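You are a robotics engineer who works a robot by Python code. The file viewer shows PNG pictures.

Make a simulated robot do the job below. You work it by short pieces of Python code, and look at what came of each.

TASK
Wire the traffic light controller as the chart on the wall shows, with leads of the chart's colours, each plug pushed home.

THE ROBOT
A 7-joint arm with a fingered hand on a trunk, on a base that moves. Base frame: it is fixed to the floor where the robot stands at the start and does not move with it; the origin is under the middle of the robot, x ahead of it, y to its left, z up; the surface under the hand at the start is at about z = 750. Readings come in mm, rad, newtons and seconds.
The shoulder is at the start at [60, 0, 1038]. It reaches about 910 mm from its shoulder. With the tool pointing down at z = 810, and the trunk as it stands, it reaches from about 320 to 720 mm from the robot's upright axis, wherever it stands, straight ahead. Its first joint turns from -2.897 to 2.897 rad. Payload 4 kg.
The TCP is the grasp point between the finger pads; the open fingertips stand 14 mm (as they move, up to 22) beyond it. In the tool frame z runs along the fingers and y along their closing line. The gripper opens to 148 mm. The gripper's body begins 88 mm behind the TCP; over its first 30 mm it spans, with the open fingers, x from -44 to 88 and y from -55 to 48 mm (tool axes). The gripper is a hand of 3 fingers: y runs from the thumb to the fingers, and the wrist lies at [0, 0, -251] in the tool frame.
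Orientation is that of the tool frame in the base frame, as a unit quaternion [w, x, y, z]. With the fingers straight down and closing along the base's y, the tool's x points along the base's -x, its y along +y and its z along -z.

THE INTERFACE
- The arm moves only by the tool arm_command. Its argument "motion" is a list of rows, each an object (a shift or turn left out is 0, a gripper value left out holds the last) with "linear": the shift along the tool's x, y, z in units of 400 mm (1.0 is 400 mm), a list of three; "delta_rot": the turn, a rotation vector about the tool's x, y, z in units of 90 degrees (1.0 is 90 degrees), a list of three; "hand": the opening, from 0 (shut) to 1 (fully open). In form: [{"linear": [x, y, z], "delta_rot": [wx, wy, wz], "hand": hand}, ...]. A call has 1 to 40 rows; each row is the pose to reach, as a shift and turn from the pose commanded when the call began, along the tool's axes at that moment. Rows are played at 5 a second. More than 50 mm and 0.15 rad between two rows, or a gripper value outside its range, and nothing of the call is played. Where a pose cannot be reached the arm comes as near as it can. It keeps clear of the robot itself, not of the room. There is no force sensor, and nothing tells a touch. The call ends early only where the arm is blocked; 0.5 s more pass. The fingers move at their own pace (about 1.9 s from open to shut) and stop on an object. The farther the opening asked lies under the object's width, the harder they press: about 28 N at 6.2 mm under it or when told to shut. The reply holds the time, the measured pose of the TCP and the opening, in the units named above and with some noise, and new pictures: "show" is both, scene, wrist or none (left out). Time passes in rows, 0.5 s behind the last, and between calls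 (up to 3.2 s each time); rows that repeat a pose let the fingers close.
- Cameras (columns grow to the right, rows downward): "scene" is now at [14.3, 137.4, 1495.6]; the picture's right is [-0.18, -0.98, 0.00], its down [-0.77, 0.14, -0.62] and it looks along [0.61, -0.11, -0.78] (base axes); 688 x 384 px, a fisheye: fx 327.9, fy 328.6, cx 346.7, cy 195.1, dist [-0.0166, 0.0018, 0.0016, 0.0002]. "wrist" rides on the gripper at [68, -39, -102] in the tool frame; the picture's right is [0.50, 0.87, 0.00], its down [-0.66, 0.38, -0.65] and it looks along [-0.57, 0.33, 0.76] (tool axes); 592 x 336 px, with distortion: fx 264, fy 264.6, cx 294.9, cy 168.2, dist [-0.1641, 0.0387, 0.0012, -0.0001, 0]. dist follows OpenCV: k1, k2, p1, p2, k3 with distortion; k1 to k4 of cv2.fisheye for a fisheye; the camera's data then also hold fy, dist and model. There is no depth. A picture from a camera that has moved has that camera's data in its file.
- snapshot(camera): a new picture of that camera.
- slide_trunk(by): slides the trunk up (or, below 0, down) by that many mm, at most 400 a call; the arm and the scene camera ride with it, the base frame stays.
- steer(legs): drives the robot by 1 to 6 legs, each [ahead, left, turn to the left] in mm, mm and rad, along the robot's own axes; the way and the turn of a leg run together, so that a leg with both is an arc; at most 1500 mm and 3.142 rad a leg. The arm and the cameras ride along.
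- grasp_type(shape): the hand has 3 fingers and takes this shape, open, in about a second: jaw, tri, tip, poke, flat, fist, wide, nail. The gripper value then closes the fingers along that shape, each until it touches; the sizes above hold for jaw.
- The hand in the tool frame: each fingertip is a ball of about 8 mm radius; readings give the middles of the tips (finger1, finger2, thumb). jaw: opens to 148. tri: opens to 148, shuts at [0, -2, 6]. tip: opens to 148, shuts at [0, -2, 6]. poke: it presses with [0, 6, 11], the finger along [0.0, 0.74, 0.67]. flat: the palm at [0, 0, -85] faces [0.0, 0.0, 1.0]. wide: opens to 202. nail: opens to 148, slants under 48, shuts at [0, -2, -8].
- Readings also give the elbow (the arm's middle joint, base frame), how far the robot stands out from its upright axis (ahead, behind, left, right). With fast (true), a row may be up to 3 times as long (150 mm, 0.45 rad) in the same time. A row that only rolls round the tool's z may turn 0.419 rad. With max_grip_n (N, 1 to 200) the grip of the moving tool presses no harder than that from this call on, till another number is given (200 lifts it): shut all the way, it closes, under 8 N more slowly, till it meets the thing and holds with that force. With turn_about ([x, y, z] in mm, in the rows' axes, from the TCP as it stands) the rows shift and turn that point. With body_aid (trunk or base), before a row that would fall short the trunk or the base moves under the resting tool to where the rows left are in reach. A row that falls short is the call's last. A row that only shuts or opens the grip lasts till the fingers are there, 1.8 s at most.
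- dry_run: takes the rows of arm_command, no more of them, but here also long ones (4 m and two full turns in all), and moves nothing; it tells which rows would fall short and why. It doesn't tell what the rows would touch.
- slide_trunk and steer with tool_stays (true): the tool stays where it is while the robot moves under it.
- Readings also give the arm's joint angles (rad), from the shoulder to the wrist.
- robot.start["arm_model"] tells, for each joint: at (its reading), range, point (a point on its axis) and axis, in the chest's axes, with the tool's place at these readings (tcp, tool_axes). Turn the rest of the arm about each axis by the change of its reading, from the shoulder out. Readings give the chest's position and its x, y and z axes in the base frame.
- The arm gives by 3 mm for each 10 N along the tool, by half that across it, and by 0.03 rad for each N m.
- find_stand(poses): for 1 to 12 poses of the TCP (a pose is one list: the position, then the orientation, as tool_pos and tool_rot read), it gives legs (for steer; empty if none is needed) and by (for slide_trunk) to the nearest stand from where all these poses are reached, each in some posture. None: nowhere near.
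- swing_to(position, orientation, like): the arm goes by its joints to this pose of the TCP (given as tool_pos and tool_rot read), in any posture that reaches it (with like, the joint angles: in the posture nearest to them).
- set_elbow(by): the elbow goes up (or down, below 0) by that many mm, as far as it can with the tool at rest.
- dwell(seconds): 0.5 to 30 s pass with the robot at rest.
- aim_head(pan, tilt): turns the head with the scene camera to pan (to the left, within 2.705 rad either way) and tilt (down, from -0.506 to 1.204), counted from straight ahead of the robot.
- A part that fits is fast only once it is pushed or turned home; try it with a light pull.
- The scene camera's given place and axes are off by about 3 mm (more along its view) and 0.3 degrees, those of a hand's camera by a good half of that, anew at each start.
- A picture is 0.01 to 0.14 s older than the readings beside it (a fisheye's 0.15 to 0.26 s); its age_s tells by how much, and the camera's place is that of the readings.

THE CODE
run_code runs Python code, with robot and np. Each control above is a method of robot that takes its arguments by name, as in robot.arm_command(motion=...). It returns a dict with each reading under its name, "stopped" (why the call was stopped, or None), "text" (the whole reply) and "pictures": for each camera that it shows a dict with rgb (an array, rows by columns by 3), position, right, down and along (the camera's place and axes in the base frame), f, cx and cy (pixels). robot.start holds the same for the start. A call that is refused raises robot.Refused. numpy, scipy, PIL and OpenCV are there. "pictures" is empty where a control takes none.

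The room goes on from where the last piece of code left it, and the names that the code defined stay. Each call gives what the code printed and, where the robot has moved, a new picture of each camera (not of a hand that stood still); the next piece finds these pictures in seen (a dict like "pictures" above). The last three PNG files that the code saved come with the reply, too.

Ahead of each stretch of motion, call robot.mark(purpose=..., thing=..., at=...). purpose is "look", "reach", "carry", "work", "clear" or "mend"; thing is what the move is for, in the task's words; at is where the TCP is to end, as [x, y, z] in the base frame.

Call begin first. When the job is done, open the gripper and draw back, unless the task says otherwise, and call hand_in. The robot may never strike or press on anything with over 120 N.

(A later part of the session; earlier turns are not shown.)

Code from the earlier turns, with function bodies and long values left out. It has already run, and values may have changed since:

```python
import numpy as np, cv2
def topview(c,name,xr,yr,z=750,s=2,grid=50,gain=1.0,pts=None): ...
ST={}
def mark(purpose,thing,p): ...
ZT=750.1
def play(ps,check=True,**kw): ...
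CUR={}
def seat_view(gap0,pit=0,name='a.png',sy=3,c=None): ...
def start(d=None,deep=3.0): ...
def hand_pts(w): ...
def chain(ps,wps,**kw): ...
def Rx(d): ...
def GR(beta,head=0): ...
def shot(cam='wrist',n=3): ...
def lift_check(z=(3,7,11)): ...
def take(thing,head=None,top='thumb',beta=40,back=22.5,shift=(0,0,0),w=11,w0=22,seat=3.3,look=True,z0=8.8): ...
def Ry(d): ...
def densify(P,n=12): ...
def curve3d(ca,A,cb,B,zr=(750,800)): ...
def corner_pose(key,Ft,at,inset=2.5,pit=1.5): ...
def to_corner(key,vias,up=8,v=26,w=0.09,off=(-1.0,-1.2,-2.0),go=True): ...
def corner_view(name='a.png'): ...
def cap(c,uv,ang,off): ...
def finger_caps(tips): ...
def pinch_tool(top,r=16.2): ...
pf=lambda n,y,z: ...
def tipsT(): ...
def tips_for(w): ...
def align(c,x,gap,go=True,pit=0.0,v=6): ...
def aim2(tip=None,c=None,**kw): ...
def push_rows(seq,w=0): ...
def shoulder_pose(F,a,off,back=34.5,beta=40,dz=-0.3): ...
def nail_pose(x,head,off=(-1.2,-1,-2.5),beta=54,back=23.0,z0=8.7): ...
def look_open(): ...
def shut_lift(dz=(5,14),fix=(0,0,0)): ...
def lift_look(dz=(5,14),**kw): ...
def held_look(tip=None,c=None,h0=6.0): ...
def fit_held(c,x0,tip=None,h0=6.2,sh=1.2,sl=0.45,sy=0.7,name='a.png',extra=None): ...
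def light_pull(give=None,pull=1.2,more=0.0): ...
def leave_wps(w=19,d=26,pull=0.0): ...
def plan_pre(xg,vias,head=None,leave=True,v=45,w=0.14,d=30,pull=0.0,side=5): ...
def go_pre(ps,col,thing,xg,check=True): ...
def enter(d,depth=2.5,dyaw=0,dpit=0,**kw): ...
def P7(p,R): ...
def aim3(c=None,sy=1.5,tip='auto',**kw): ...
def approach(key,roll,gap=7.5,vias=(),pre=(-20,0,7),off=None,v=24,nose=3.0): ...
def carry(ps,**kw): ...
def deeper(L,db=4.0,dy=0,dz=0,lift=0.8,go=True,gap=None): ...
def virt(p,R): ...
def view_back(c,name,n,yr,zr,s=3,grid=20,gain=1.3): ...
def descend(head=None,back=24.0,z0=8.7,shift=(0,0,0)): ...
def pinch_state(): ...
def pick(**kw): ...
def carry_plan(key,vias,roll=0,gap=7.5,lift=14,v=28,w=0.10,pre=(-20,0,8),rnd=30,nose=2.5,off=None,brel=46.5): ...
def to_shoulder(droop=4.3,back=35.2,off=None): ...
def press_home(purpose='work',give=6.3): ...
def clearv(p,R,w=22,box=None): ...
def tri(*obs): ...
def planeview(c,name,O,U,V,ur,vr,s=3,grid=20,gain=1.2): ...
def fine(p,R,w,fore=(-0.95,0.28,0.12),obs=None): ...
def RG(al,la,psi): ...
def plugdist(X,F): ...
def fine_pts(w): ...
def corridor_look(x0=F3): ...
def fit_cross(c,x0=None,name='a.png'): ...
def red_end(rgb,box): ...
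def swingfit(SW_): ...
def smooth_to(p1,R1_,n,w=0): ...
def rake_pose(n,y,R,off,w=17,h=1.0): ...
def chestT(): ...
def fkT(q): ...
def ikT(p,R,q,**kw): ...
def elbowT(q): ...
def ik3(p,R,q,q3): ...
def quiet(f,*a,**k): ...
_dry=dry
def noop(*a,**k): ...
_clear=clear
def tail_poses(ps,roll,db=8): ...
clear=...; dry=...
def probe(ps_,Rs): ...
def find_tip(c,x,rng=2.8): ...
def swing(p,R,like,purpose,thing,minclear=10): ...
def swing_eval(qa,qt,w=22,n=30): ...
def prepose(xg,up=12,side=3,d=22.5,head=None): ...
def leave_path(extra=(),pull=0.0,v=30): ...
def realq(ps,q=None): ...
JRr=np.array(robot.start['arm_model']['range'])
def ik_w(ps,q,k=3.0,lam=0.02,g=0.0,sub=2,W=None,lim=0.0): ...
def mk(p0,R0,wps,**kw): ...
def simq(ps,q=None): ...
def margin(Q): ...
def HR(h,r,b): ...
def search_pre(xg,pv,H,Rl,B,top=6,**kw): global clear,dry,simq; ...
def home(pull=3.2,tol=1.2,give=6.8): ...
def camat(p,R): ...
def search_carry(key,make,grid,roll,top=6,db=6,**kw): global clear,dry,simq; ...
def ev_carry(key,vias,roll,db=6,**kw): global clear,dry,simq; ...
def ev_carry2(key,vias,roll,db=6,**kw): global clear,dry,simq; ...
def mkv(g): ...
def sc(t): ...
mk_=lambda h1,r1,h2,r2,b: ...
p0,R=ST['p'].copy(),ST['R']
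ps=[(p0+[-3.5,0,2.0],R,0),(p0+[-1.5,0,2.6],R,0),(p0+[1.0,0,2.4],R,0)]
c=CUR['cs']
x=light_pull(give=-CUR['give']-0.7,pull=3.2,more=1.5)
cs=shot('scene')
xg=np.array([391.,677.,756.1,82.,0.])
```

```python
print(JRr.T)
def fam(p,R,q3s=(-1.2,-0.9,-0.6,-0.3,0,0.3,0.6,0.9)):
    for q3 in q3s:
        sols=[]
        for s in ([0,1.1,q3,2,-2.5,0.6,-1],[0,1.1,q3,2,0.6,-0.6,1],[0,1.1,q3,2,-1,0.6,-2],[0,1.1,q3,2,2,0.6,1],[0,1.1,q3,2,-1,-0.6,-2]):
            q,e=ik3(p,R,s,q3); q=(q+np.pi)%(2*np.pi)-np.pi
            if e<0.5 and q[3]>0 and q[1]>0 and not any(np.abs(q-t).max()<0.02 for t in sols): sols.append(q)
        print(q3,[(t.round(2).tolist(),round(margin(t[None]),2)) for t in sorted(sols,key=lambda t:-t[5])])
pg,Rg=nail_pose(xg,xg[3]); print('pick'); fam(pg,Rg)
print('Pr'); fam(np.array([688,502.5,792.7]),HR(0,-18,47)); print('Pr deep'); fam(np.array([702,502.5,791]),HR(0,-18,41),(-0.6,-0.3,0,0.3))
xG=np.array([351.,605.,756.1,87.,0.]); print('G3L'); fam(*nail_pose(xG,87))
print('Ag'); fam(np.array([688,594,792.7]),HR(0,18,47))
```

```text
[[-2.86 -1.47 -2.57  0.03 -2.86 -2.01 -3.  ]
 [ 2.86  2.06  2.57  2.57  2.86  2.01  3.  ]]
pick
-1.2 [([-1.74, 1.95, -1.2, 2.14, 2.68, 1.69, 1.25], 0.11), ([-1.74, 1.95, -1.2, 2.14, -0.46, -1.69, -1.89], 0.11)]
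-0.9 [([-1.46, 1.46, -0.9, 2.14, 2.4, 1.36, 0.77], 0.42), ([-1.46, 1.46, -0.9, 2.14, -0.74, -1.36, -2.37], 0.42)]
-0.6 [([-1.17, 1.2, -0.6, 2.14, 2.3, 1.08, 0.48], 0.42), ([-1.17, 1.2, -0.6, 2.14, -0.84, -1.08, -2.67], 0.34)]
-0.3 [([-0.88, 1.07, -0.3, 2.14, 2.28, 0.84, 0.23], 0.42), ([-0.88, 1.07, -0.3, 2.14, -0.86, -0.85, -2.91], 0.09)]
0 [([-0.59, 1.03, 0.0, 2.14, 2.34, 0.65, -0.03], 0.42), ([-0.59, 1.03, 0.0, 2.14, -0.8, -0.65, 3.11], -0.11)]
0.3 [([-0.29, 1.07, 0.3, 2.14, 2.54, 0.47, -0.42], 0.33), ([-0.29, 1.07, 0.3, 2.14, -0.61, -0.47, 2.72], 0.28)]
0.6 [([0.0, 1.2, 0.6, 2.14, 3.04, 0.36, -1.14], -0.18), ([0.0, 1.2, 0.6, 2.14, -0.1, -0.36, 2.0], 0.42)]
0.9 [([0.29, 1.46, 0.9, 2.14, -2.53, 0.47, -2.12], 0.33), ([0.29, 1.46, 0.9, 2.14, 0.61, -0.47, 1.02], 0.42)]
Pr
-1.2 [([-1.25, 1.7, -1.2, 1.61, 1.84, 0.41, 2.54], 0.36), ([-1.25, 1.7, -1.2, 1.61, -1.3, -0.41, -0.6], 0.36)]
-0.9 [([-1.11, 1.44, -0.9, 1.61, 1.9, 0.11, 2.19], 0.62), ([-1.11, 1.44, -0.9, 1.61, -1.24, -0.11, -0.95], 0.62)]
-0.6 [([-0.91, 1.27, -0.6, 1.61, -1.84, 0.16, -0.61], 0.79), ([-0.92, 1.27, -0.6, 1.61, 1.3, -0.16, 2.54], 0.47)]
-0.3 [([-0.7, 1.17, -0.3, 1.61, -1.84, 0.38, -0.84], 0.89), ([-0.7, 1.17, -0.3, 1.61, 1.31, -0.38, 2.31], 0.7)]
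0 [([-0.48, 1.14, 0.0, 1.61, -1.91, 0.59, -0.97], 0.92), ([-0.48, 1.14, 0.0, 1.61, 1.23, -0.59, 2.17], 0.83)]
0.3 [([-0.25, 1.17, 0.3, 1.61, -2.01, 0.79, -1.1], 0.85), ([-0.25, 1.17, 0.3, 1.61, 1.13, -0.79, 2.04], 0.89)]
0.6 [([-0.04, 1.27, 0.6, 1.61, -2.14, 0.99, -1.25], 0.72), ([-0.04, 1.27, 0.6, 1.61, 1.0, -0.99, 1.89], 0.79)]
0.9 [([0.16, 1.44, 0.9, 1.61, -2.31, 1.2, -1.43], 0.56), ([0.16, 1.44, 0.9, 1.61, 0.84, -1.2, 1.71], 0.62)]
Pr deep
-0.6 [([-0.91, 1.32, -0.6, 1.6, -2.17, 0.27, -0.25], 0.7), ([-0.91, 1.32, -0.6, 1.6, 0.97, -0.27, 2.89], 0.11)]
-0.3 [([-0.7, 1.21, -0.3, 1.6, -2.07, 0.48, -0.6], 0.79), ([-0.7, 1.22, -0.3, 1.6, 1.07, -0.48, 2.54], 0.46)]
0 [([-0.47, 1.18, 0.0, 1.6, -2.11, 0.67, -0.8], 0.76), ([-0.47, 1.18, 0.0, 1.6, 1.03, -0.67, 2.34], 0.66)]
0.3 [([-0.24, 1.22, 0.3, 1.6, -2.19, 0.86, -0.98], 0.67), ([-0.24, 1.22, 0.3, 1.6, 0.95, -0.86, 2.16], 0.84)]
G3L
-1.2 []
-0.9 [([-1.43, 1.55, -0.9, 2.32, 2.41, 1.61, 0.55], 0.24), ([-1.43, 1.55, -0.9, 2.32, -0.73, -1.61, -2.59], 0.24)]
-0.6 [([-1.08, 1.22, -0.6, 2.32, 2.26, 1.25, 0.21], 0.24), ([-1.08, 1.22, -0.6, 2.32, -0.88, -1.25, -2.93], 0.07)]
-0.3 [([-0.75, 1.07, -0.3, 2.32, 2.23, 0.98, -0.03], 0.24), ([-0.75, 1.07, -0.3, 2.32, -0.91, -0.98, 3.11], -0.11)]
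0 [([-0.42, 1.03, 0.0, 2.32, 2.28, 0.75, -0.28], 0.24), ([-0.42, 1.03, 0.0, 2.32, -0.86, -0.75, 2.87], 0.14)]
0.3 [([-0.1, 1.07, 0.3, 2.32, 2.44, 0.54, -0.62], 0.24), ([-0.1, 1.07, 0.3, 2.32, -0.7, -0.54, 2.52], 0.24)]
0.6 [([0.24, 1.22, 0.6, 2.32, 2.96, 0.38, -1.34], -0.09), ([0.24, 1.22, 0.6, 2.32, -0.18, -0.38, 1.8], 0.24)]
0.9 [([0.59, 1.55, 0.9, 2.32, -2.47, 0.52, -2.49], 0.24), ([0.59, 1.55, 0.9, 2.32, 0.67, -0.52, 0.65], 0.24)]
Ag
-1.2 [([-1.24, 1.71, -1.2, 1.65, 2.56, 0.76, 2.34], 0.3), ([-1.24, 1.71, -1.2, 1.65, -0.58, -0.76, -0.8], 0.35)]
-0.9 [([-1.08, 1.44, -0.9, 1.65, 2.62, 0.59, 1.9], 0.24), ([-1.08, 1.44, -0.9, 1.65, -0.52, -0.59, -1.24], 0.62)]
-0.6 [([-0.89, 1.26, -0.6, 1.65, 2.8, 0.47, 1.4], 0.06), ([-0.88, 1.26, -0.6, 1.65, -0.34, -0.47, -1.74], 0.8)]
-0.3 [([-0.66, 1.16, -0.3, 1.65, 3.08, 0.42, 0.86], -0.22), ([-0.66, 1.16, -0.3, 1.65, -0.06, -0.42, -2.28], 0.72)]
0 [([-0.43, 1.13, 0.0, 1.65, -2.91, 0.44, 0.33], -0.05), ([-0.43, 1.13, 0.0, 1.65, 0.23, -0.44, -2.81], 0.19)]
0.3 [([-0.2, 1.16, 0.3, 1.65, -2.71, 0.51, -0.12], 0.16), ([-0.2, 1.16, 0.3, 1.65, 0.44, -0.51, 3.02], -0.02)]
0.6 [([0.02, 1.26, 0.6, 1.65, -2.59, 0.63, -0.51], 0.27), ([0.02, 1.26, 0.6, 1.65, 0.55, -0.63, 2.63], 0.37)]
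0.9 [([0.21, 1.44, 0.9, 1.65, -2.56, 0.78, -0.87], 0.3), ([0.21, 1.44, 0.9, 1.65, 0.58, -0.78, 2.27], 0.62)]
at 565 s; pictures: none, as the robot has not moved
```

```python
pB,Rg=prepose(xg,up=12,side=4)
r1,wp=leave_wps(pull=0.8); r1=r1+[(0.5*(r1[-1][0]+wp[0]),wp[1],20),(wp[0],wp[1],22)]
for tgt,RR in (((650,345,850),HR(5,-20,48)),((635,360,870),HR(8,-20,50)),((660,340,835),HR(0,-24,44))):
    l2=chain(r1,[(np.array(tgt,float),RR,22)],v=40,w=0.12,rnd=10); Q=simq(r1+l2); qn=Q[-1,:7]
    for q3 in (-0.6,-0.75,-0.9):
        qt,e=ik3(pB,Rg,[-1.2,1.2,q3,2.14,-0.8,-1.1,-2.6],q3)
        P=[fkT(qn+(qt-qn)*f) for f in np.linspace(0,1,25)]
        lo=[min((a+hand_pts(22)[0]@B.T)[:,2]-hand_pts(22)[1])-ZT for a,B in P]
        print(tgt,q3,qt.round(2),round(margin(qt[None]),2),'lo',np.round(lo[::3]),'cb',min(clearv(a,B)[0] for a,B in P))
        print('   ',[a.round().tolist() for a,B in P[::4]])
```

```text
(650, 345, 850) -0.6 [-1.13  1.09 -0.6   2.21 -0.92 -1.05 -2.7 ] 0.31 lo [ 77.  37.  14.   0.  -7. -10.  -7.   6.  32.] cb (48.3, 'CTL', 'th.1')
    [[650.0, 345.0, 850.0], [569.0, 365.0, 792.0], [492.0, 401.0, 758.0], [432.0, 452.0, 743.0], [396.0, 516.0, 743.0], [385.0, 585.0, 756.0], [393.0, 654.0, 790.0]]
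(650, 345, 850) -0.75 [-1.27  1.19 -0.75  2.21 -0.89 -1.18 -2.58] 0.36 lo [ 77.  31.   6.  -9. -16. -19. -15.  -0.  32.] cb (48.3, 'CTL', 'th.1')
    [[650.0, 345.0, 850.0], [562.0, 363.0, 785.0], [479.0, 395.0, 749.0], [419.0, 443.0, 734.0], [388.0, 505.0, 733.0], [384.0, 577.0, 749.0], [393.0, 654.0, 790.0]]
(650, 345, 850) -0.9 [-1.41  1.33 -0.9   2.21 -0.84 -1.34 -2.44] 0.36 lo [ 77.  23.  -5. -21. -30. -31. -26.  -7.  32.] cb (48.3, 'CTL', 'th.1')
    [[650.0, 345.0, 850.0], [551.0, 359.0, 774.0], [462.0, 385.0, 736.0], [402.0, 429.0, 721.0], [379.0, 490.0, 721.0], [383.0, 566.0, 740.0], [393.0, 654.0, 790.0]]
(635, 360, 870) -0.6 [-1.13  1.09 -0.6   2.21 -0.92 -1.05 -2.7 ] 0.31 lo [98. 57. 32. 15.  6. -0.  0.  9. 32.] cb (70.2, 'CTL', 'th.1')
    [[635.0, 360.0, 870.0], [557.0, 379.0, 810.0], [483.0, 414.0, 774.0], [425.0, 464.0, 756.0], [392.0, 524.0, 752.0], [384.0, 589.0, 762.0], [393.0, 654.0, 790.0]]
(635, 360, 870) -0.75 [-1.27  1.19 -0.75  2.21 -0.89 -1.18 -2.58] 0.36 lo [ 98.  51.  24.   6.  -4. -10.  -8.   4.  32.] cb (70.2, 'CTL', 'th.1')
    [[635.0, 360.0, 870.0], [549.0, 377.0, 802.0], [470.0, 408.0, 764.0], [413.0, 455.0, 746.0], [384.0, 514.0, 742.0], [382.0, 582.0, 755.0], [393.0, 654.0, 790.0]]
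(635, 360, 870) -0.9 [-1.41  1.33 -0.9   2.21 -0.84 -1.34 -2.44] 0.36 lo [ 98.  43.  12.  -6. -18. -22. -20.  -4.  32.] cb (70.2, 'CTL', 'th.1')
    [[635.0, 360.0, 870.0], [539.0, 373.0, 792.0], [453.0, 400.0, 751.0], [396.0, 442.0, 733.0], [375.0, 499.0, 730.0], [381.0, 571.0, 745.0], [393.0, 654.0, 790.0]]
(660, 340, 835) -0.6 [-1.13  1.09 -0.6   2.21 -0.92 -1.05 -2.7 ] 0.31 lo [ 58.  20.  -3. -14. -20. -19. -14.   2.  32.] cb (35.9, 'CTL', 'th.1')
    [[660.0, 340.0, 835.0], [581.0, 358.0, 779.0], [504.0, 393.0, 746.0], [442.0, 444.0, 731.0], [404.0, 510.0, 733.0], [390.0, 582.0, 751.0], [393.0, 654.0, 790.0]]
(660, 340, 835) -0.75 [-1.27  1.19 -0.75  2.21 -0.89 -1.18 -2.58] 0.36 lo [ 58.  14. -11. -23. -28. -28. -22.  -3.  32.] cb (35.9, 'CTL', 'th.1')
    [[660.0, 340.0, 835.0], [574.0, 355.0, 772.0], [493.0, 386.0, 737.0], [431.0, 435.0, 722.0], [397.0, 500.0, 724.0], [389.0, 575.0, 744.0], [393.0, 654.0, 790.0]]
(660, 340, 835) -0.9 [-1.41  1.33 -0.9   2.21 -0.84 -1.34 -2.44] 0.36 lo [ 58.   6. -21. -35. -41. -40. -32. -10.  32.] cb (35.9, 'CTL', 'th.1')
    [[660.0, 340.0, 835.0], [564.0, 351.0, 762.0], [477.0, 376.0, 725.0], [417.0, 421.0, 710.0], [390.0, 484.0, 712.0], [389.0, 564.0, 735.0], [393.0, 654.0, 790.0]]
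at 565 s; pictures: none, as the robot has not moved
```

```python
import time
pg,Rg=nail_pose(xg,xg[3])
def ev_pre(xg,vias,pull=0.8):
    global dry,clear,simq
    _s=simq; dry=noop; clear=noop; simq=lambda ps,q=None:np.zeros((1,8))
    try: ps=quiet(plan_pre,xg,[(p,HR(*a),0) for p,a in vias],leave=True,pull=pull)
    finally: dry=_dry; clear=_clear; simq=_s
    Q=ik_w(ps+[nail_pose(xg,xg[3])+(22,)],ST['rd']['joint angles'],k=1,lam=0.003,sub=1); tr=np.abs(np.diff(Q[:,:7],axis=0)).max(1); m=margin(Q[CUR['nl']+1:])
    return float(min(m,0.3)-0.02*tr.sum()-0.3*tr.max()-Q[:,7].max()*0.1-0.003*len(ps)),len(ps),round(m,2),round(float(tr.max()),2),Q[-1,:7].round(2).tolist()
rng=np.random.default_rng(0); t0=time.time(); res=[]
def mkv(v): return [((v[0],v[1],v[2]),(v[3],v[4],v[5])),((v[6],v[7],v[8]),(v[9],v[10],v[11]))]
lo_=np.array([540,340,850,-10,-35,50, 430,520,830,20,-25,55.]); hi_=np.array([650,470,900,45,5,95, 540,660,890,80,25,95.])
while time.time()-t0<45:
    v=lo_+(hi_-lo_)*rng.random(12); res.append((ev_pre(xg,mkv(v)),v))
res.sort(key=lambda t:-t[0][0]); print(len(res))
for r,v in res[:8]: print(round(r[0],3),r[1:],v.round().tolist())
```

```text
364
0.064 (20, 0.3, 0.39, [0.27, 1.44, 0.88, 2.14, -2.57, 0.46, -2.07]) [576.0, 451.0, 892.0, 36.0, -16.0, 75.0, 478.0, 572.0, 835.0, 68.0, 4.0, 77.0]
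0.047 (24, 0.36, 0.39, [0.33, 1.52, 0.94, 2.14, -2.46, 0.52, -2.24]) [602.0, 418.0, 893.0, 16.0, -2.0, 74.0, 535.0, 620.0, 885.0, 77.0, 15.0, 60.0]
0.046 (23, 0.32, 0.39, [0.28, 1.45, 0.89, 2.14, -2.54, 0.47, -2.1]) [616.0, 416.0, 887.0, 19.0, -16.0, 63.0, 455.0, 617.0, 872.0, 32.0, 24.0, 82.0]
0.034 (23, 0.28, 0.38, [0.28, 1.44, 0.89, 2.14, -2.56, 0.46, -2.08]) [644.0, 445.0, 885.0, 37.0, -22.0, 66.0, 431.0, 617.0, 882.0, 45.0, 19.0, 88.0]
0.033 (21, 0.31, 0.43, [0.3, 1.47, 0.9, 2.14, -2.53, 0.48, -2.13]) [642.0, 394.0, 869.0, 24.0, -8.0, 80.0, 439.0, 601.0, 874.0, 68.0, 4.0, 60.0]
0.033 (23, 0.36, 0.45, [0.33, 1.51, 0.94, 2.14, -2.47, 0.51, -2.23]) [583.0, 393.0, 871.0, 8.0, -5.0, 74.0, 431.0, 577.0, 844.0, 56.0, 17.0, 85.0]
0.009 (21, 0.25, 0.41, [0.25, 1.41, 0.86, 2.14, -2.61, 0.44, -1.99]) [632.0, 397.0, 878.0, 5.0, -18.0, 56.0, 539.0, 597.0, 836.0, 71.0, -3.0, 80.0]
-0.001 (21, 0.22, 0.34, [0.24, 1.4, 0.84, 2.14, -2.64, 0.43, -1.95]) [614.0, 370.0, 885.0, 16.0, -34.0, 52.0, 463.0, 534.0, 871.0, 48.0, 7.0, 82.0]
at 565 s; pictures: none, as the robot has not moved
```

```python
lo2=np.array([520,330,845,-15,-40,40, 400,480,825,10,-35,40.]); hi2=np.array([655,520,915,60,30,95, 560,680,900,95,35,95.])
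def climb(ev,v,lo,hi,T,sig=0.08):
    t0=time.time(); b=ev(v)
    while time.time()-t0<T:
        u=np.clip(v+(hi-lo)*sig*rng.standard_normal(len(v))*(rng.random(len(v))<0.5),lo,hi); r=ev(u)
        if r[0]>b[0]: b,v=r,u
    return b,v
out=[climb(lambda v:ev_pre(xg,mkv(v)),res[i][1],lo2,hi2,17) for i in range(3)]
for r,v in out: print(round(r[0],3),r[1:],v.round().tolist())
```

```text
0.101 (21, 0.31, 0.28, [0.28, 1.45, 0.89, 2.14, -2.56, 0.46, -2.09]) [576.0, 457.0, 889.0, 36.0, -16.0, 75.0, 487.0, 562.0, 834.0, 79.0, 4.0, 69.0]
0.109 (22, 0.31, 0.23, [0.28, 1.45, 0.89, 2.14, -2.55, 0.47, -2.1]) [584.0, 430.0, 897.0, 25.0, 0.0, 78.0, 537.0, 569.0, 879.0, 57.0, 14.0, 55.0]
0.098 (24, 0.3, 0.23, [0.27, 1.44, 0.88, 2.14, -2.57, 0.46, -2.07]) [608.0, 416.0, 879.0, 19.0, -18.0, 62.0, 447.0, 654.0, 862.0, 41.0, 35.0, 80.0]
at 565 s; pictures: none, as the robot has not moved
```

```python
v=out[1][1]
ps=plan_pre(xg,[(p,HR(*a),0) for p,a in mkv(v)],leave=True,pull=0.8)
Q=simq(ps+[(pg,Rg,22)]); print(Q[:,:7].round(2))
pg,Rg=nail_pose(xg,xg[3]); dry(ps+[(pg,Rg,22)])
```

```text
clear: [(20.8, 'CTL', 'th.1', 0), (29.0, 'table', 'f1.1', 16), (46.3, 's3', 'f1.0', 0), (54.2, 'PEA', 'th.1', 0)]
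22 rows; every row is in reach
fingertips at the last pose, as now bent (base frame): [[600.0, 465.0, 788.0], [581.0, 474.0, 788.0], [594.0, 477.0, 800.0]]
q range [-0.38  0.65 -0.29  1.82 -2.58 -0.41 -1.98  0.  ] [ 0.37  1.31  0.87  2.2  -2.25  0.78 -0.61  0.  ]
[[-0.21  1.16 -0.1   1.82 -2.56  0.77 -0.61]
 [-0.21  1.15 -0.1   1.82 -2.56  0.77 -0.61]
 [-0.22  1.14 -0.09  1.84 -2.56  0.78 -0.61]
 [-0.23  1.12 -0.09  1.86 -2.55  0.78 -0.61]
 [-0.24  1.09 -0.09  1.88 -2.54  0.77 -0.62]
 [-0.23  1.01 -0.08  1.93 -2.55  0.66 -0.65]
 [-0.23  0.91 -0.08  1.97 -2.55  0.48 -0.7 ]
 [-0.24  0.82 -0.1   1.99 -2.52  0.29 -0.76]
 [-0.29  0.76 -0.16  1.98 -2.49  0.07 -0.81]
 [-0.35  0.72 -0.25  1.95 -2.48 -0.15 -0.81]
 [-0.38  0.69 -0.29  1.91 -2.52 -0.35 -0.79]
 [-0.32  0.66 -0.21  1.92 -2.5  -0.41 -0.87]
 [-0.19  0.65 -0.03  1.96 -2.42 -0.35 -1.05]
 [-0.03  0.68  0.17  1.99 -2.33 -0.3  -1.26]
 [ 0.12  0.73  0.37  2.   -2.27 -0.25 -1.45]
 [ 0.25  0.82  0.54  2.01 -2.25 -0.21 -1.61]
 [ 0.33  0.91  0.67  2.04 -2.27 -0.13 -1.75]
 [ 0.37  1.02  0.78  2.1  -2.32  0.03 -1.85]
 [ 0.37  1.13  0.84  2.15 -2.41  0.17 -1.91]
 [ 0.34  1.23  0.87  2.18 -2.5   0.3  -1.95]
 [ 0.3   1.29  0.87  2.2  -2.56  0.38 -1.97]
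 [ 0.29  1.31  0.87  2.2  -2.58  0.4  -1.98]
 [ 0.25  1.41  0.85  2.14 -2.62  0.44 -1.98]]
23 rows; every row is in reach
fingertips at the last pose, as now bent (base frame): [[602.0, 479.0, 761.0], [583.0, 488.0, 761.0], [596.0, 491.0, 773.0]]
at 565 s; pictures: scene, wrist
```

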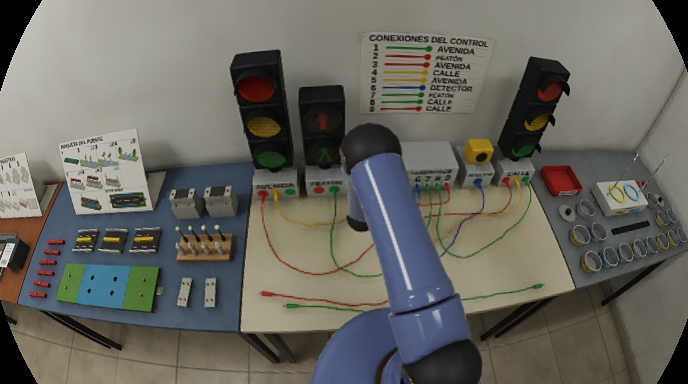

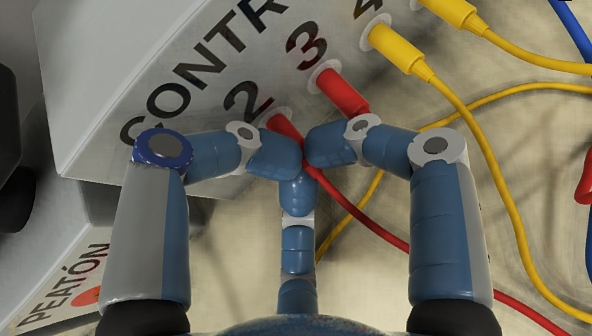

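```python
CUR['ks']=['s2']
_=go_pre(ps,'red','red lead for socket 2 / PEATON red',xg)
```

```text
t=566.3 rows=5 p=[685.58 329.54 809.9 ] err=[-0.53 -0.31  0.51] rot=[ 0.01  0.04 -0.04] w=20.5 tips=[[16.9, 9.6, -7.9], [-17.4, 9.5, -7.8], [-0.1, -17.9, -7.6]] q=[-0.236, 1.093, -0.093, 1.881, -2.538, 0.764, -0.62]
cam pose - cmd [0.23 1.2  1.17] [0.06 0.06 0.01]
sockets shift [-0.45  0.78  0.03  0.01] sd [0.36 0.06 0.56 0.05] [('s2', 38)] expected [0.38 0.76 0.33]
plug [721.16 320.53 790.13   0.51   1.55   0.02] sd [0.28 0.1  0.34 0.36 0.95 0.08] n [51, 13, 8, 0] rms 0.27
s2 gap to the face -0.17
t=570.1 rows=17 p=[394.32 655.97 788.2 ] err=[0.4  1.69 1.39] rot=[ 0.24  0.29 -0.03] w=21.4 tips=[[16.9, 9.6, -7.9], [-17.4, 9.5, -7.8], [-0.1, -17.9, -7.6]] q=[0.321, 1.354, 0.909, 2.196, -2.494, 0.424, -2.101]
cam pose - cmd [2.74 0.09 1.33] [0.18 0.21 0.02]
plug [391.39 674.38 755.94  82.6   -0.02  -0.04] sd [0.2  0.2  0.38 0.47 0.69 0.1 ] n [48, 13, 7, 18] rms 0.39
at 570 s; pictures: scene, wrist, b.png, a.png
```

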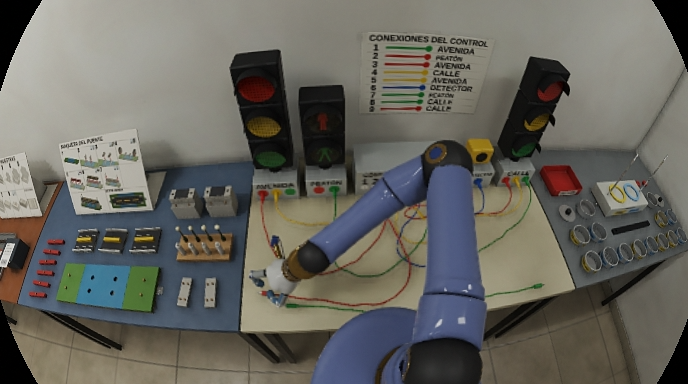

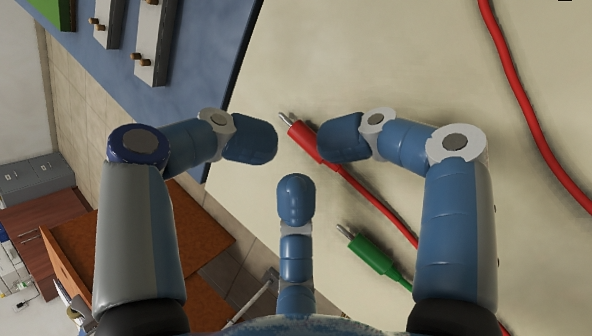

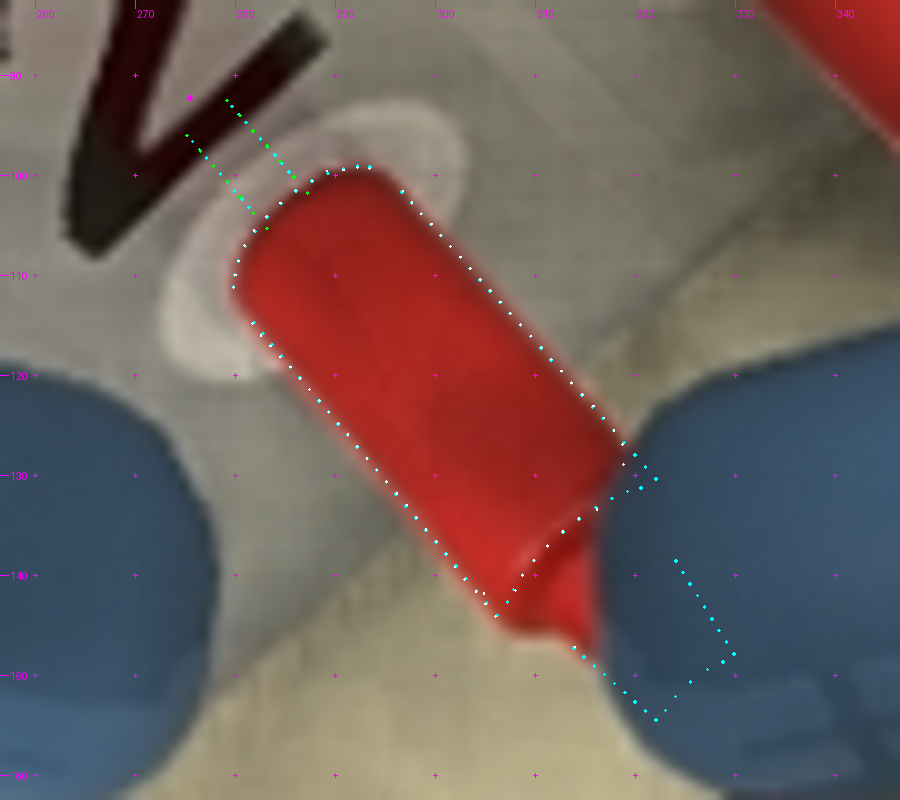

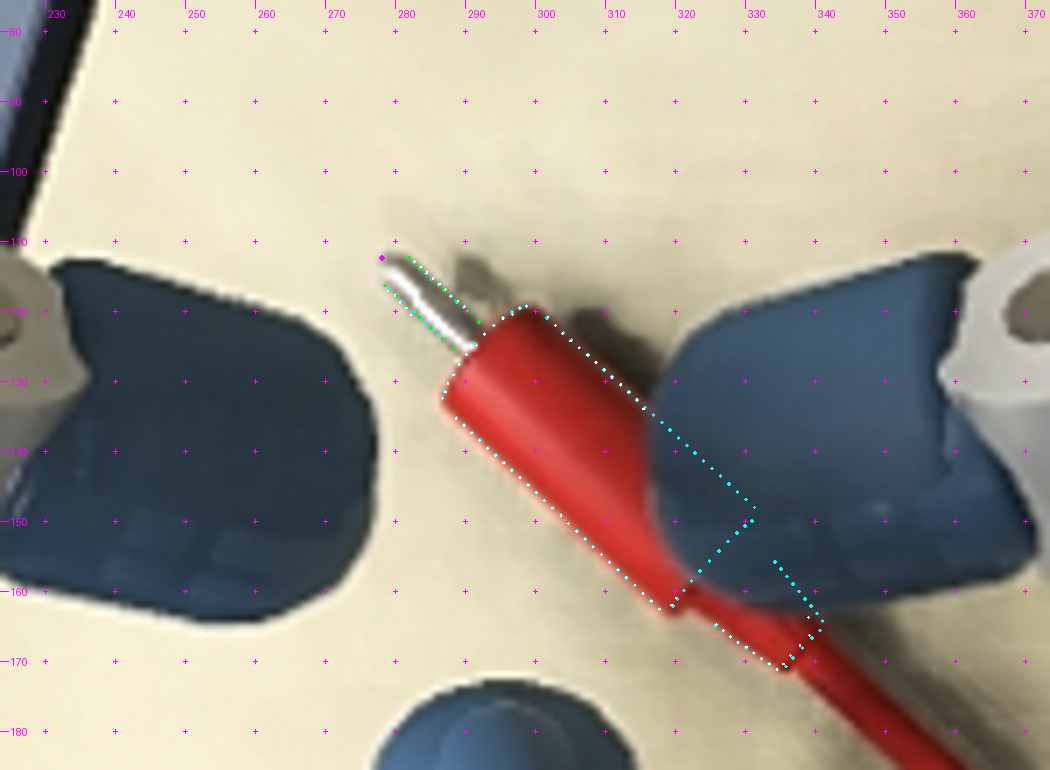

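```python
_=pick()
```

```text
clear: [(94.3, 'blocks', 'th.1', 0), (131.3, 'board', 'th.1', 0)]
t=571.8 rows=6 p=[387.74 662.3  757.2 ] err=[ 0.52 -1.07  1.46] rot=[-0.01  0.19 -0.06] w=21.8 tips=[[16.6, 8.1, -8.1], [-16.4, 8.2, -8.4], [0.9, -19.2, -7.7]] q=[0.295, 1.452, 0.881, 2.15, -2.56, 0.457, -2.101]
cam pose - cmd [ 0.1  -1.94  2.16] [-0.06  0.31 -0.07]
plug [390.14 674.57 755.86  82.17   0.27   0.06] sd [0.28 0.21 0.48 0.45 0.67 0.1 ] n [55, 8, 14, 11] rms 0.43
  tip behind front 24.6 offset [15.54 -2.16  3.88] dist 16.2
  tip behind front 25.1 offset [-17.15   2.34   4.24] dist 17.8
  tip behind front 2.3 offset [-0.09 -0.08 19.54] dist 19.5
pinch: back 24.9 left 0.8 height 9.7
nominal pinch 25.6 0.9 8.8
t=572.5 rows=1 p=[388.86 663.88 758.7 ] err=[ 0.87 -0.39  4.16] rot=[-0.15  0.14 -0.29] w=11.0 tips=[[12.4, 5.6, -7.9], [-12.2, 5.7, -8.3], [-0.1, -13.2, -7.7]] q=[0.29, 1.452, 0.881, 2.145, -2.559, 0.457, -2.101]
cam pose - cmd [ 0.93 -2.21  2.76] [-0.18  0.29 -0.03]
plug [390.59 673.99 755.67  81.03   1.71   0.1 ] sd [0.38 0.25 0.63 1.12 1.77 0.13] n [43, 4, 13, 11] rms 0.47
  tip behind front 20.7 offset [12.69 -2.16  5.33] dist 13.9
  tip behind front 21.7 offset [-11.59   1.66   5.73] dist 13.0
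  tip behind front 5.4 offset [-0.06 -0.47 15.76] dist 15.8
t=573.4 rows=2 p=[388.8  664.07 770.8 ] err=[ 0.8  -0.2   1.06] rot=[-0.01  0.23 -0.16] w=10.6 tips=[[11.0, 5.0, -8.7], [-12.3, 4.7, -7.7], [0.2, -10.9, -10.2]] q=[0.293, 1.414, 0.895, 2.168, -2.536, 0.45, -2.093]
cam pose - cmd [ 0.12 -0.4   0.14] [-0.01  0.26 -0.04]
plug [389.9  676.25 767.38  81.6   -3.36   0.16] sd [0.31 0.19 0.51 0.58 0.92 0.11] n [38, 6, 11, 16] rms 0.48
held: back 21.6 lat -0.3 up -5.0 yaw -1.0 pitch -3.3 tip in tool [  0.42 -19.48  18.24]
at 574 s; pictures: scene, wrist, b.png, a.png
```

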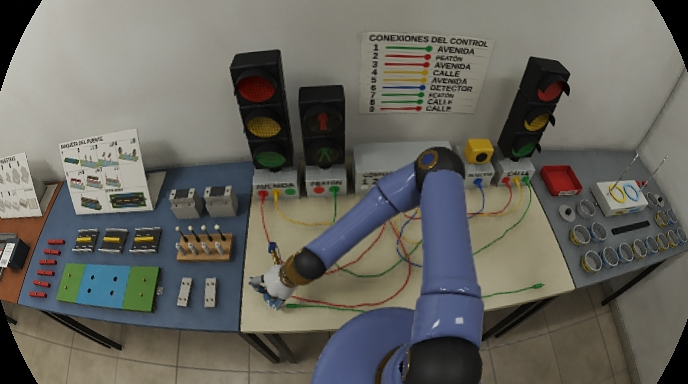

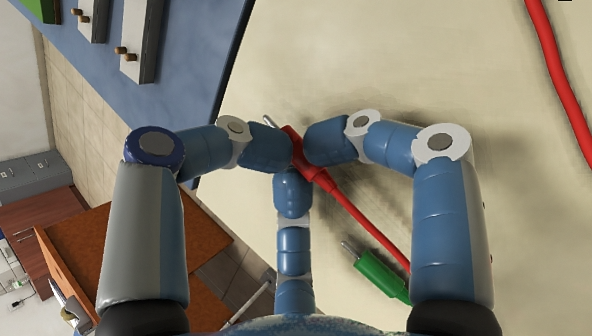

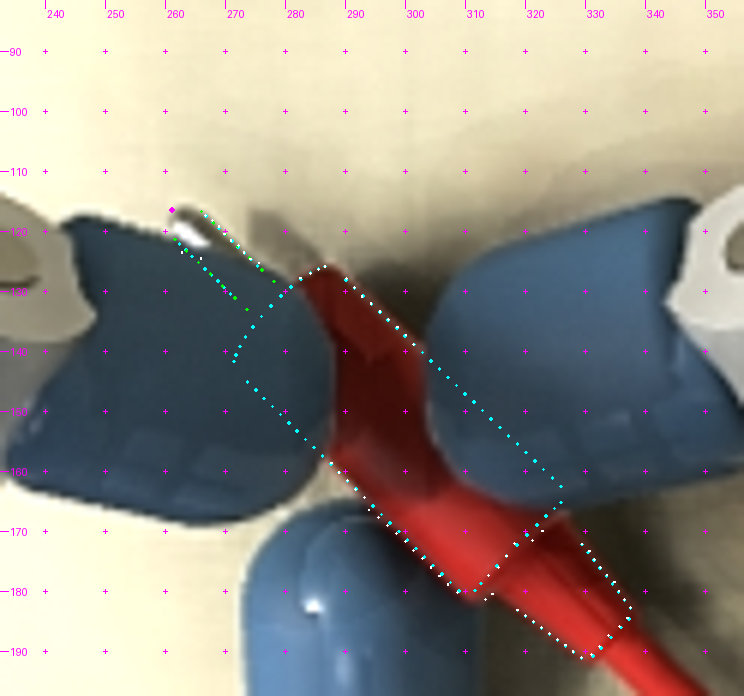

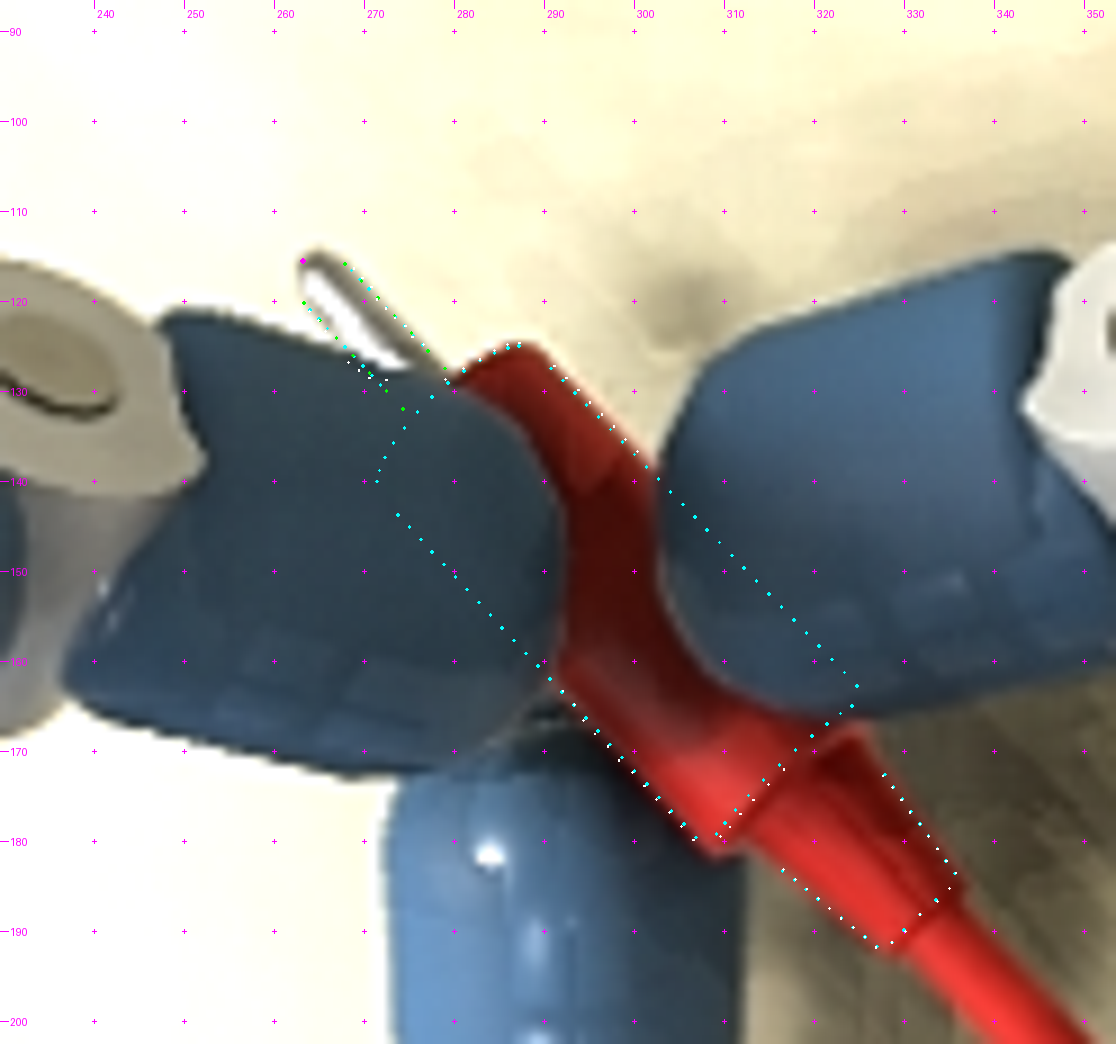

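```python
CUR['ks']=['Pr']
mk_=lambda h1,r1,b1,h2,r2,b2:[((470,655,830),h1,r1,b1),((580,590,865),h2,r2,b2),((632,525,848),h2*0.3,-15,48)]
res=search_carry('Pr',mk_,[(50,62),(-10,5),(54,),(20,32),(-15,-5),(50,)],-17,v=25,brel=45.5)
```

```text
(0.405, (50, 5, 54, 20, -5, 50), 21, 0.37, 0.25, 0.07, [0.21, 1.51, 0.96, 1.66, -2.46, 1.27, -1.4])
(0.404, (50, 5, 54, 32, -5, 50), 22, 0.37, 0.25, 0.08, [0.22, 1.52, 0.96, 1.66, -2.47, 1.28, -1.41])
(0.403, (50, 5, 54, 32, -15, 50), 21, 0.37, 0.25, 0.08, [0.22, 1.52, 0.96, 1.66, -2.47, 1.27, -1.41])
(0.401, (62, 5, 54, 32, -5, 50), 20, 0.41, 0.27, 0.08, [0.2, 1.49, 0.93, 1.66, -2.45, 1.25, -1.38])
(0.4, (50, 5, 54, 20, -15, 50), 22, 0.37, 0.26, 0.09, [0.21, 1.51, 0.95, 1.66, -2.46, 1.27, -1.4])
(0.4, (62, -10, 54, 32, -15, 50), 20, 0.35, 0.24, 0.09, [0.22, 1.53, 0.97, 1.66, -2.48, 1.28, -1.42])
at 574 s; pictures: none, as the robot has not moved
```

```python
ps=carry_plan('Pr',mk_(62,5,54,32,-5,50),roll=-17,v=25,brel=45.5)
d=carry(ps)
```

```text
pI [685.8  502.5  792.72]
clear: [(18.2, 'PEA', 'th.1', 19), (19.5, 'Pg', 'f1.1', 19), (20.2, 'table', 'f2.0', 0), (34.4, 'hPEA', 'th.2', 19)]
20 rows; every row is in reach
fingertips at the last pose, as now bent (base frame): [[803.0, 229.0, 797.0], [812.0, 249.0, 791.0], [819.0, 239.0, 806.0]]
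q range [ 0.2   1.29  0.9   1.66 -2.52  0.45 -2.09  0.  ] [ 0.41  1.49  1.1   2.18 -2.32  1.29 -1.37  0.  ] end [ 0.2   1.49  0.93  1.66 -2.45  1.25 -1.38  0.  ]
t=578.6 rows=20 p=[686.95 502.25 791.2 ] err=[ 1.15 -0.25 -1.52] rot=[-0.03 -0.26 -0.18] w=9.1 tips=[[12.1, 5.9, -8.5], [-10.9, 6.2, -8.5], [-0.1, -11.0, -9.0]] q=[0.197, 1.489, 0.929, 1.658, -2.445, 1.26, -1.375]
cam pose - cmd [ 0.24 -0.49 -0.9 ] [ 0.   -0.13 -0.14]
plug [698.29 502.44 791.74   2.96   6.83   0.08] sd [0.24 0.18 0.62 0.4  1.4  0.11] n [40, 4, 10, 10] rms 0.43
held: back 22.2 lat 0.5 up -4.2 yaw 1.0 pitch -3.7 tip in tool [ -0.71 -19.15  17.87]
tip edge at -0.55 strength 36 others []
sockets shift [-0.29 -0.06 -0.48 -0.03] sd [0.32 0.13 0.44 0.05] [('Pr', 36)] expected [-0.45 -0.12  0.31]
plug [698.3  502.58 791.06   3.31   5.17   0.09] sd [0.25 0.16 0.49 0.26 0.8  0.11] n [40, 4, 10, 9] rms 0.46
held: back 22.3 lat 0.5 up -4.2 yaw 1.8 pitch -5.2 tip in tool [ -1.24 -18.47  18.57]
hole - pin tip [ 8.75 -1.92 -2.7 ] plug yaw,pitch [3.31 5.17]
at 579 s; pictures: scene, wrist, a.png
```

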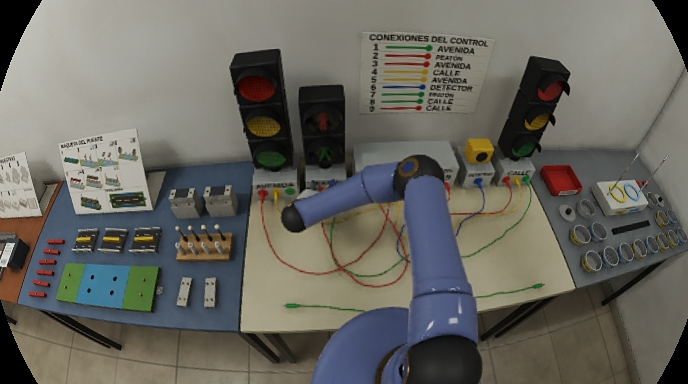

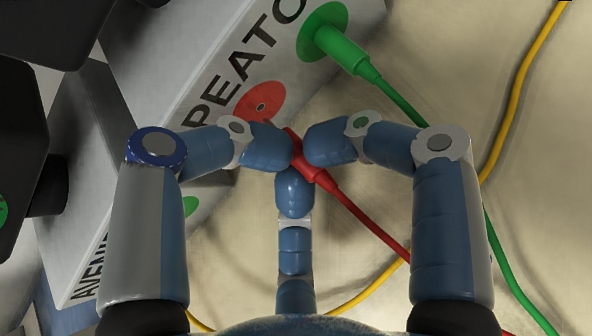

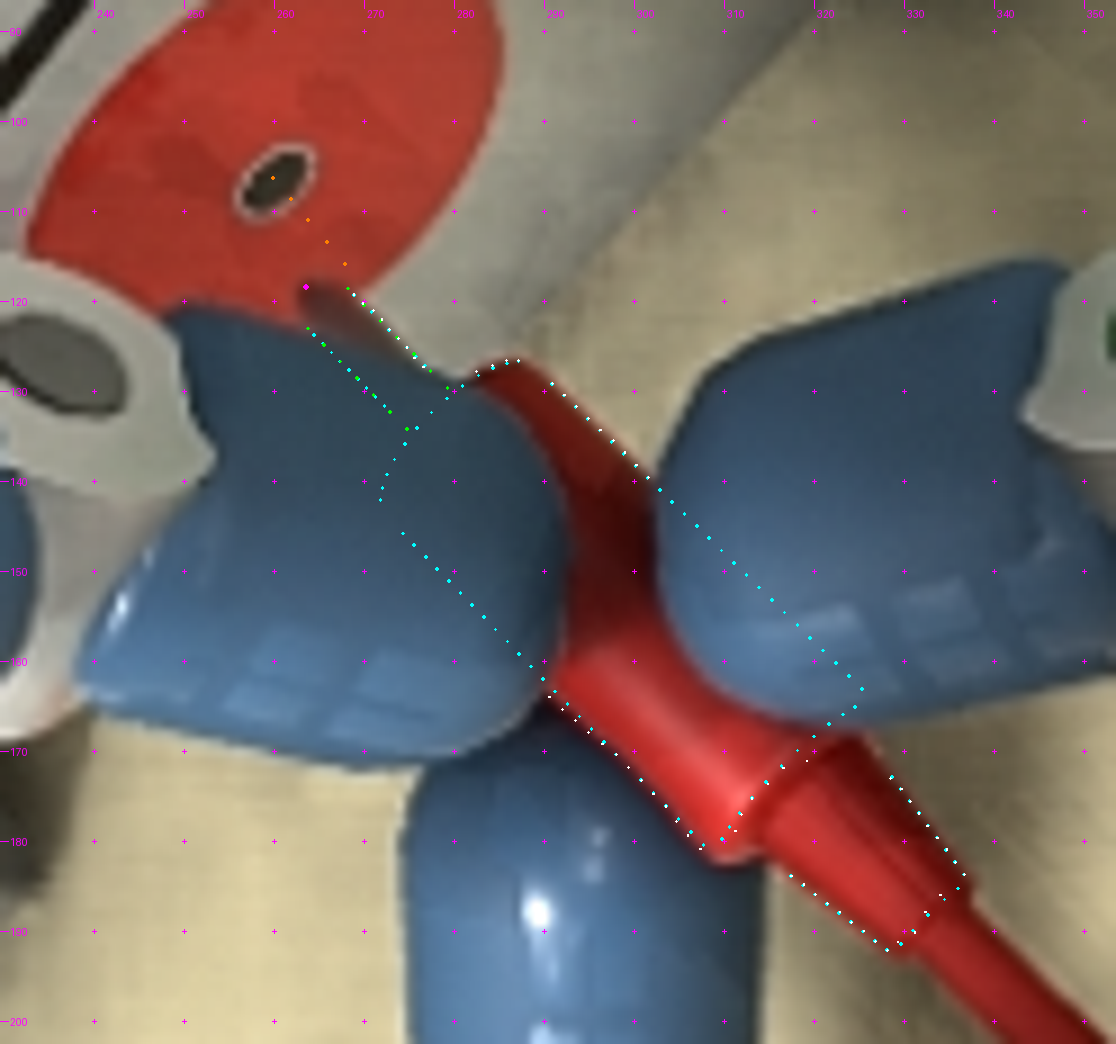

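```python
d=enter(d,depth=2.4,dyaw=-2.0,dpit=-1.8,sy=2)
```

```text
clear: [(5.5, 'PEA', 'th.1', 0), (13.4, 'Pg', 'f1.1', 0)]
t=579.6 rows=4 p=[696.09 502.62 791.3 ] err=[-0.83  1.12  0.46] rot=[ 0.01 -0.1   0.  ] w=8.7 tips=[[12.1, 5.9, -8.5], [-10.9, 6.2, -8.5], [-0.1, -11.0, -9.0]] q=[0.182, 1.492, 0.941, 1.592, -2.379, 1.237, -1.422]
cam pose - cmd [-0.93  1.42 -0.2 ] [ 0.14 -0.    0.01]
sockets shift [-0.2   1.28 -1.09 -0.03] sd [0.32 0.13 0.52 0.06] [('Pr', 28)] expected [-0.05  0.15 -0.33]
plug [707.88 502.98 789.98   1.1    4.66   0.03] sd [0.24 0.18 0.65 0.42 1.48 0.11] n [40, 4, 11, 12] rms 0.53
held: back 21.9 lat 0.6 up -4.2 yaw 1.1 pitch -3.9 tip in tool [ -0.8  -18.75  17.78]
hole - pin tip [-0.77 -0.44 -2.11] plug yaw,pitch [1.1  4.66]
at 580 s; pictures: scene, wrist, a.png
```

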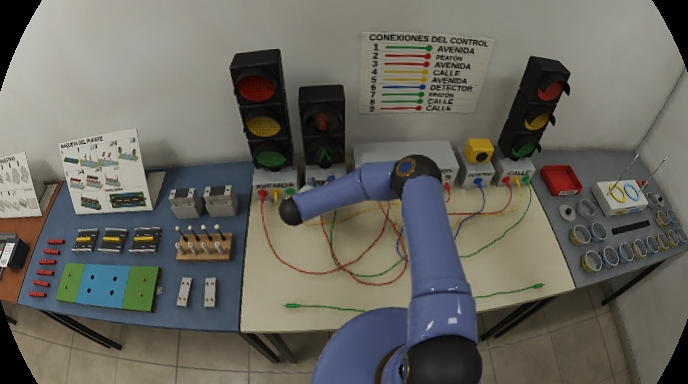

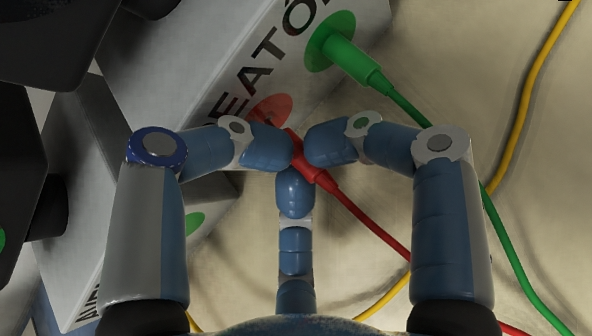

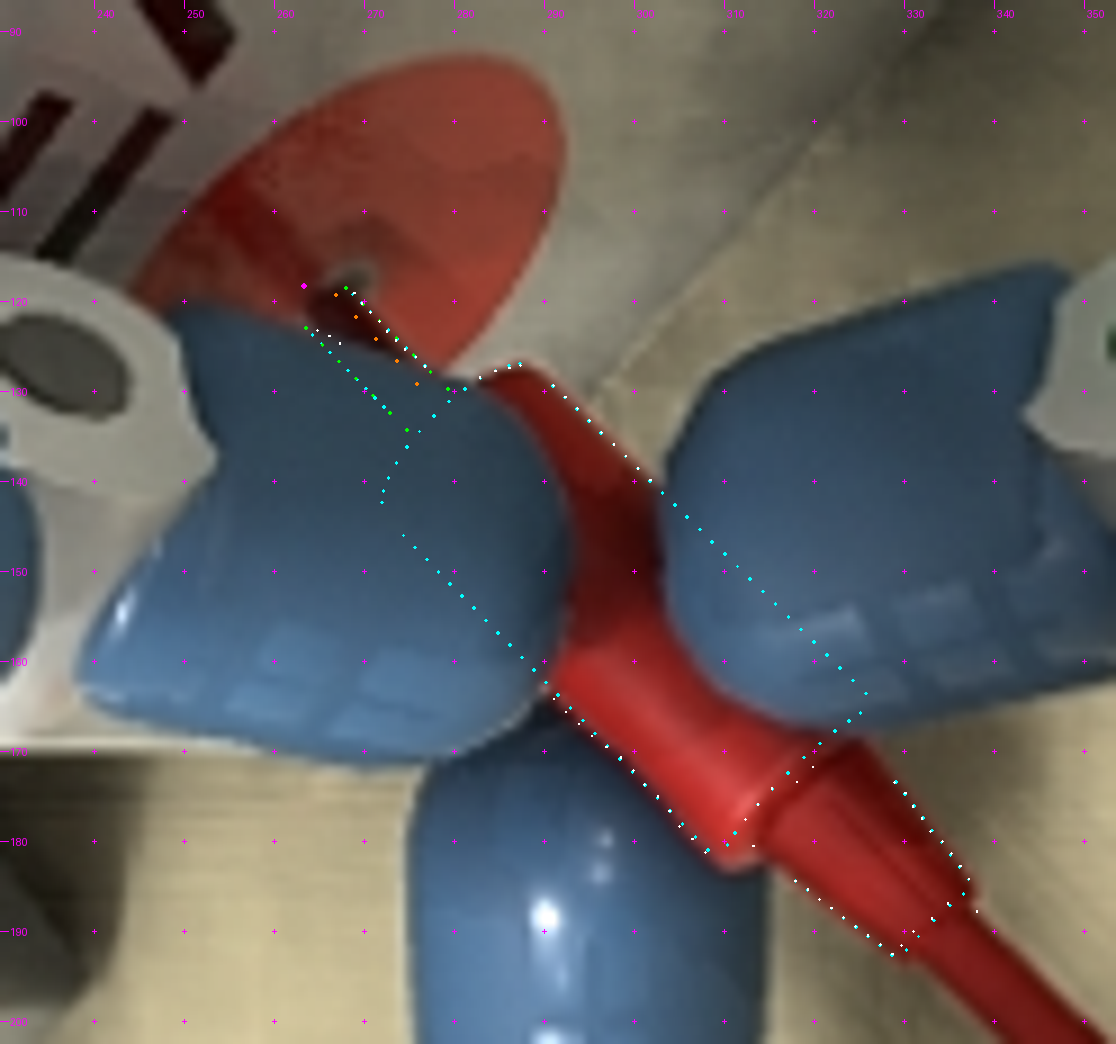

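```python
d=enter(np.array([-0.77,-0.55,-1.3]),depth=3.4,dyaw=0,dpit=0,sy=2)
```

```text
clear: [(4.0, 'PEA', 'th.1', 0), (13.9, 'Pg', 'f1.1', 0)]
t=580.2 rows=2 p=[697.55 501.24 790.4 ] err=[-2.    0.29  0.86] rot=[ 0.01 -0.1   0.  ] w=8.7 tips=[[12.1, 5.9, -8.5], [-10.9, 6.2, -8.5], [-0.1, -11.0, -9.0]] q=[0.18, 1.494, 0.937, 1.58, -2.379, 1.229, -1.426]
cam pose - cmd [-0.53 -0.73  1.48] [ 0.05 -0.04  0.03]
sockets shift [-0.04 -0.38 -0.03 -0.  ] sd [0.33 0.13 0.57 0.06] [('Pr', 26)] expected [ 0.73 -0.51  0.31]
plug [710.62 500.49 790.18   1.77   4.46   0.02] sd [0.23 0.18 0.65 0.4  1.42 0.11] n [41, 3, 12, 9] rms 0.5
held: back 21.6 lat 0.5 up -4.3 yaw 1.8 pitch -4.0 tip in tool [ -1.21 -18.45  17.66]
hole - pin tip [-3.34  0.23 -1.2 ] plug yaw,pitch [1.77 4.46]
at 580 s; pictures: scene, wrist, a.png
```

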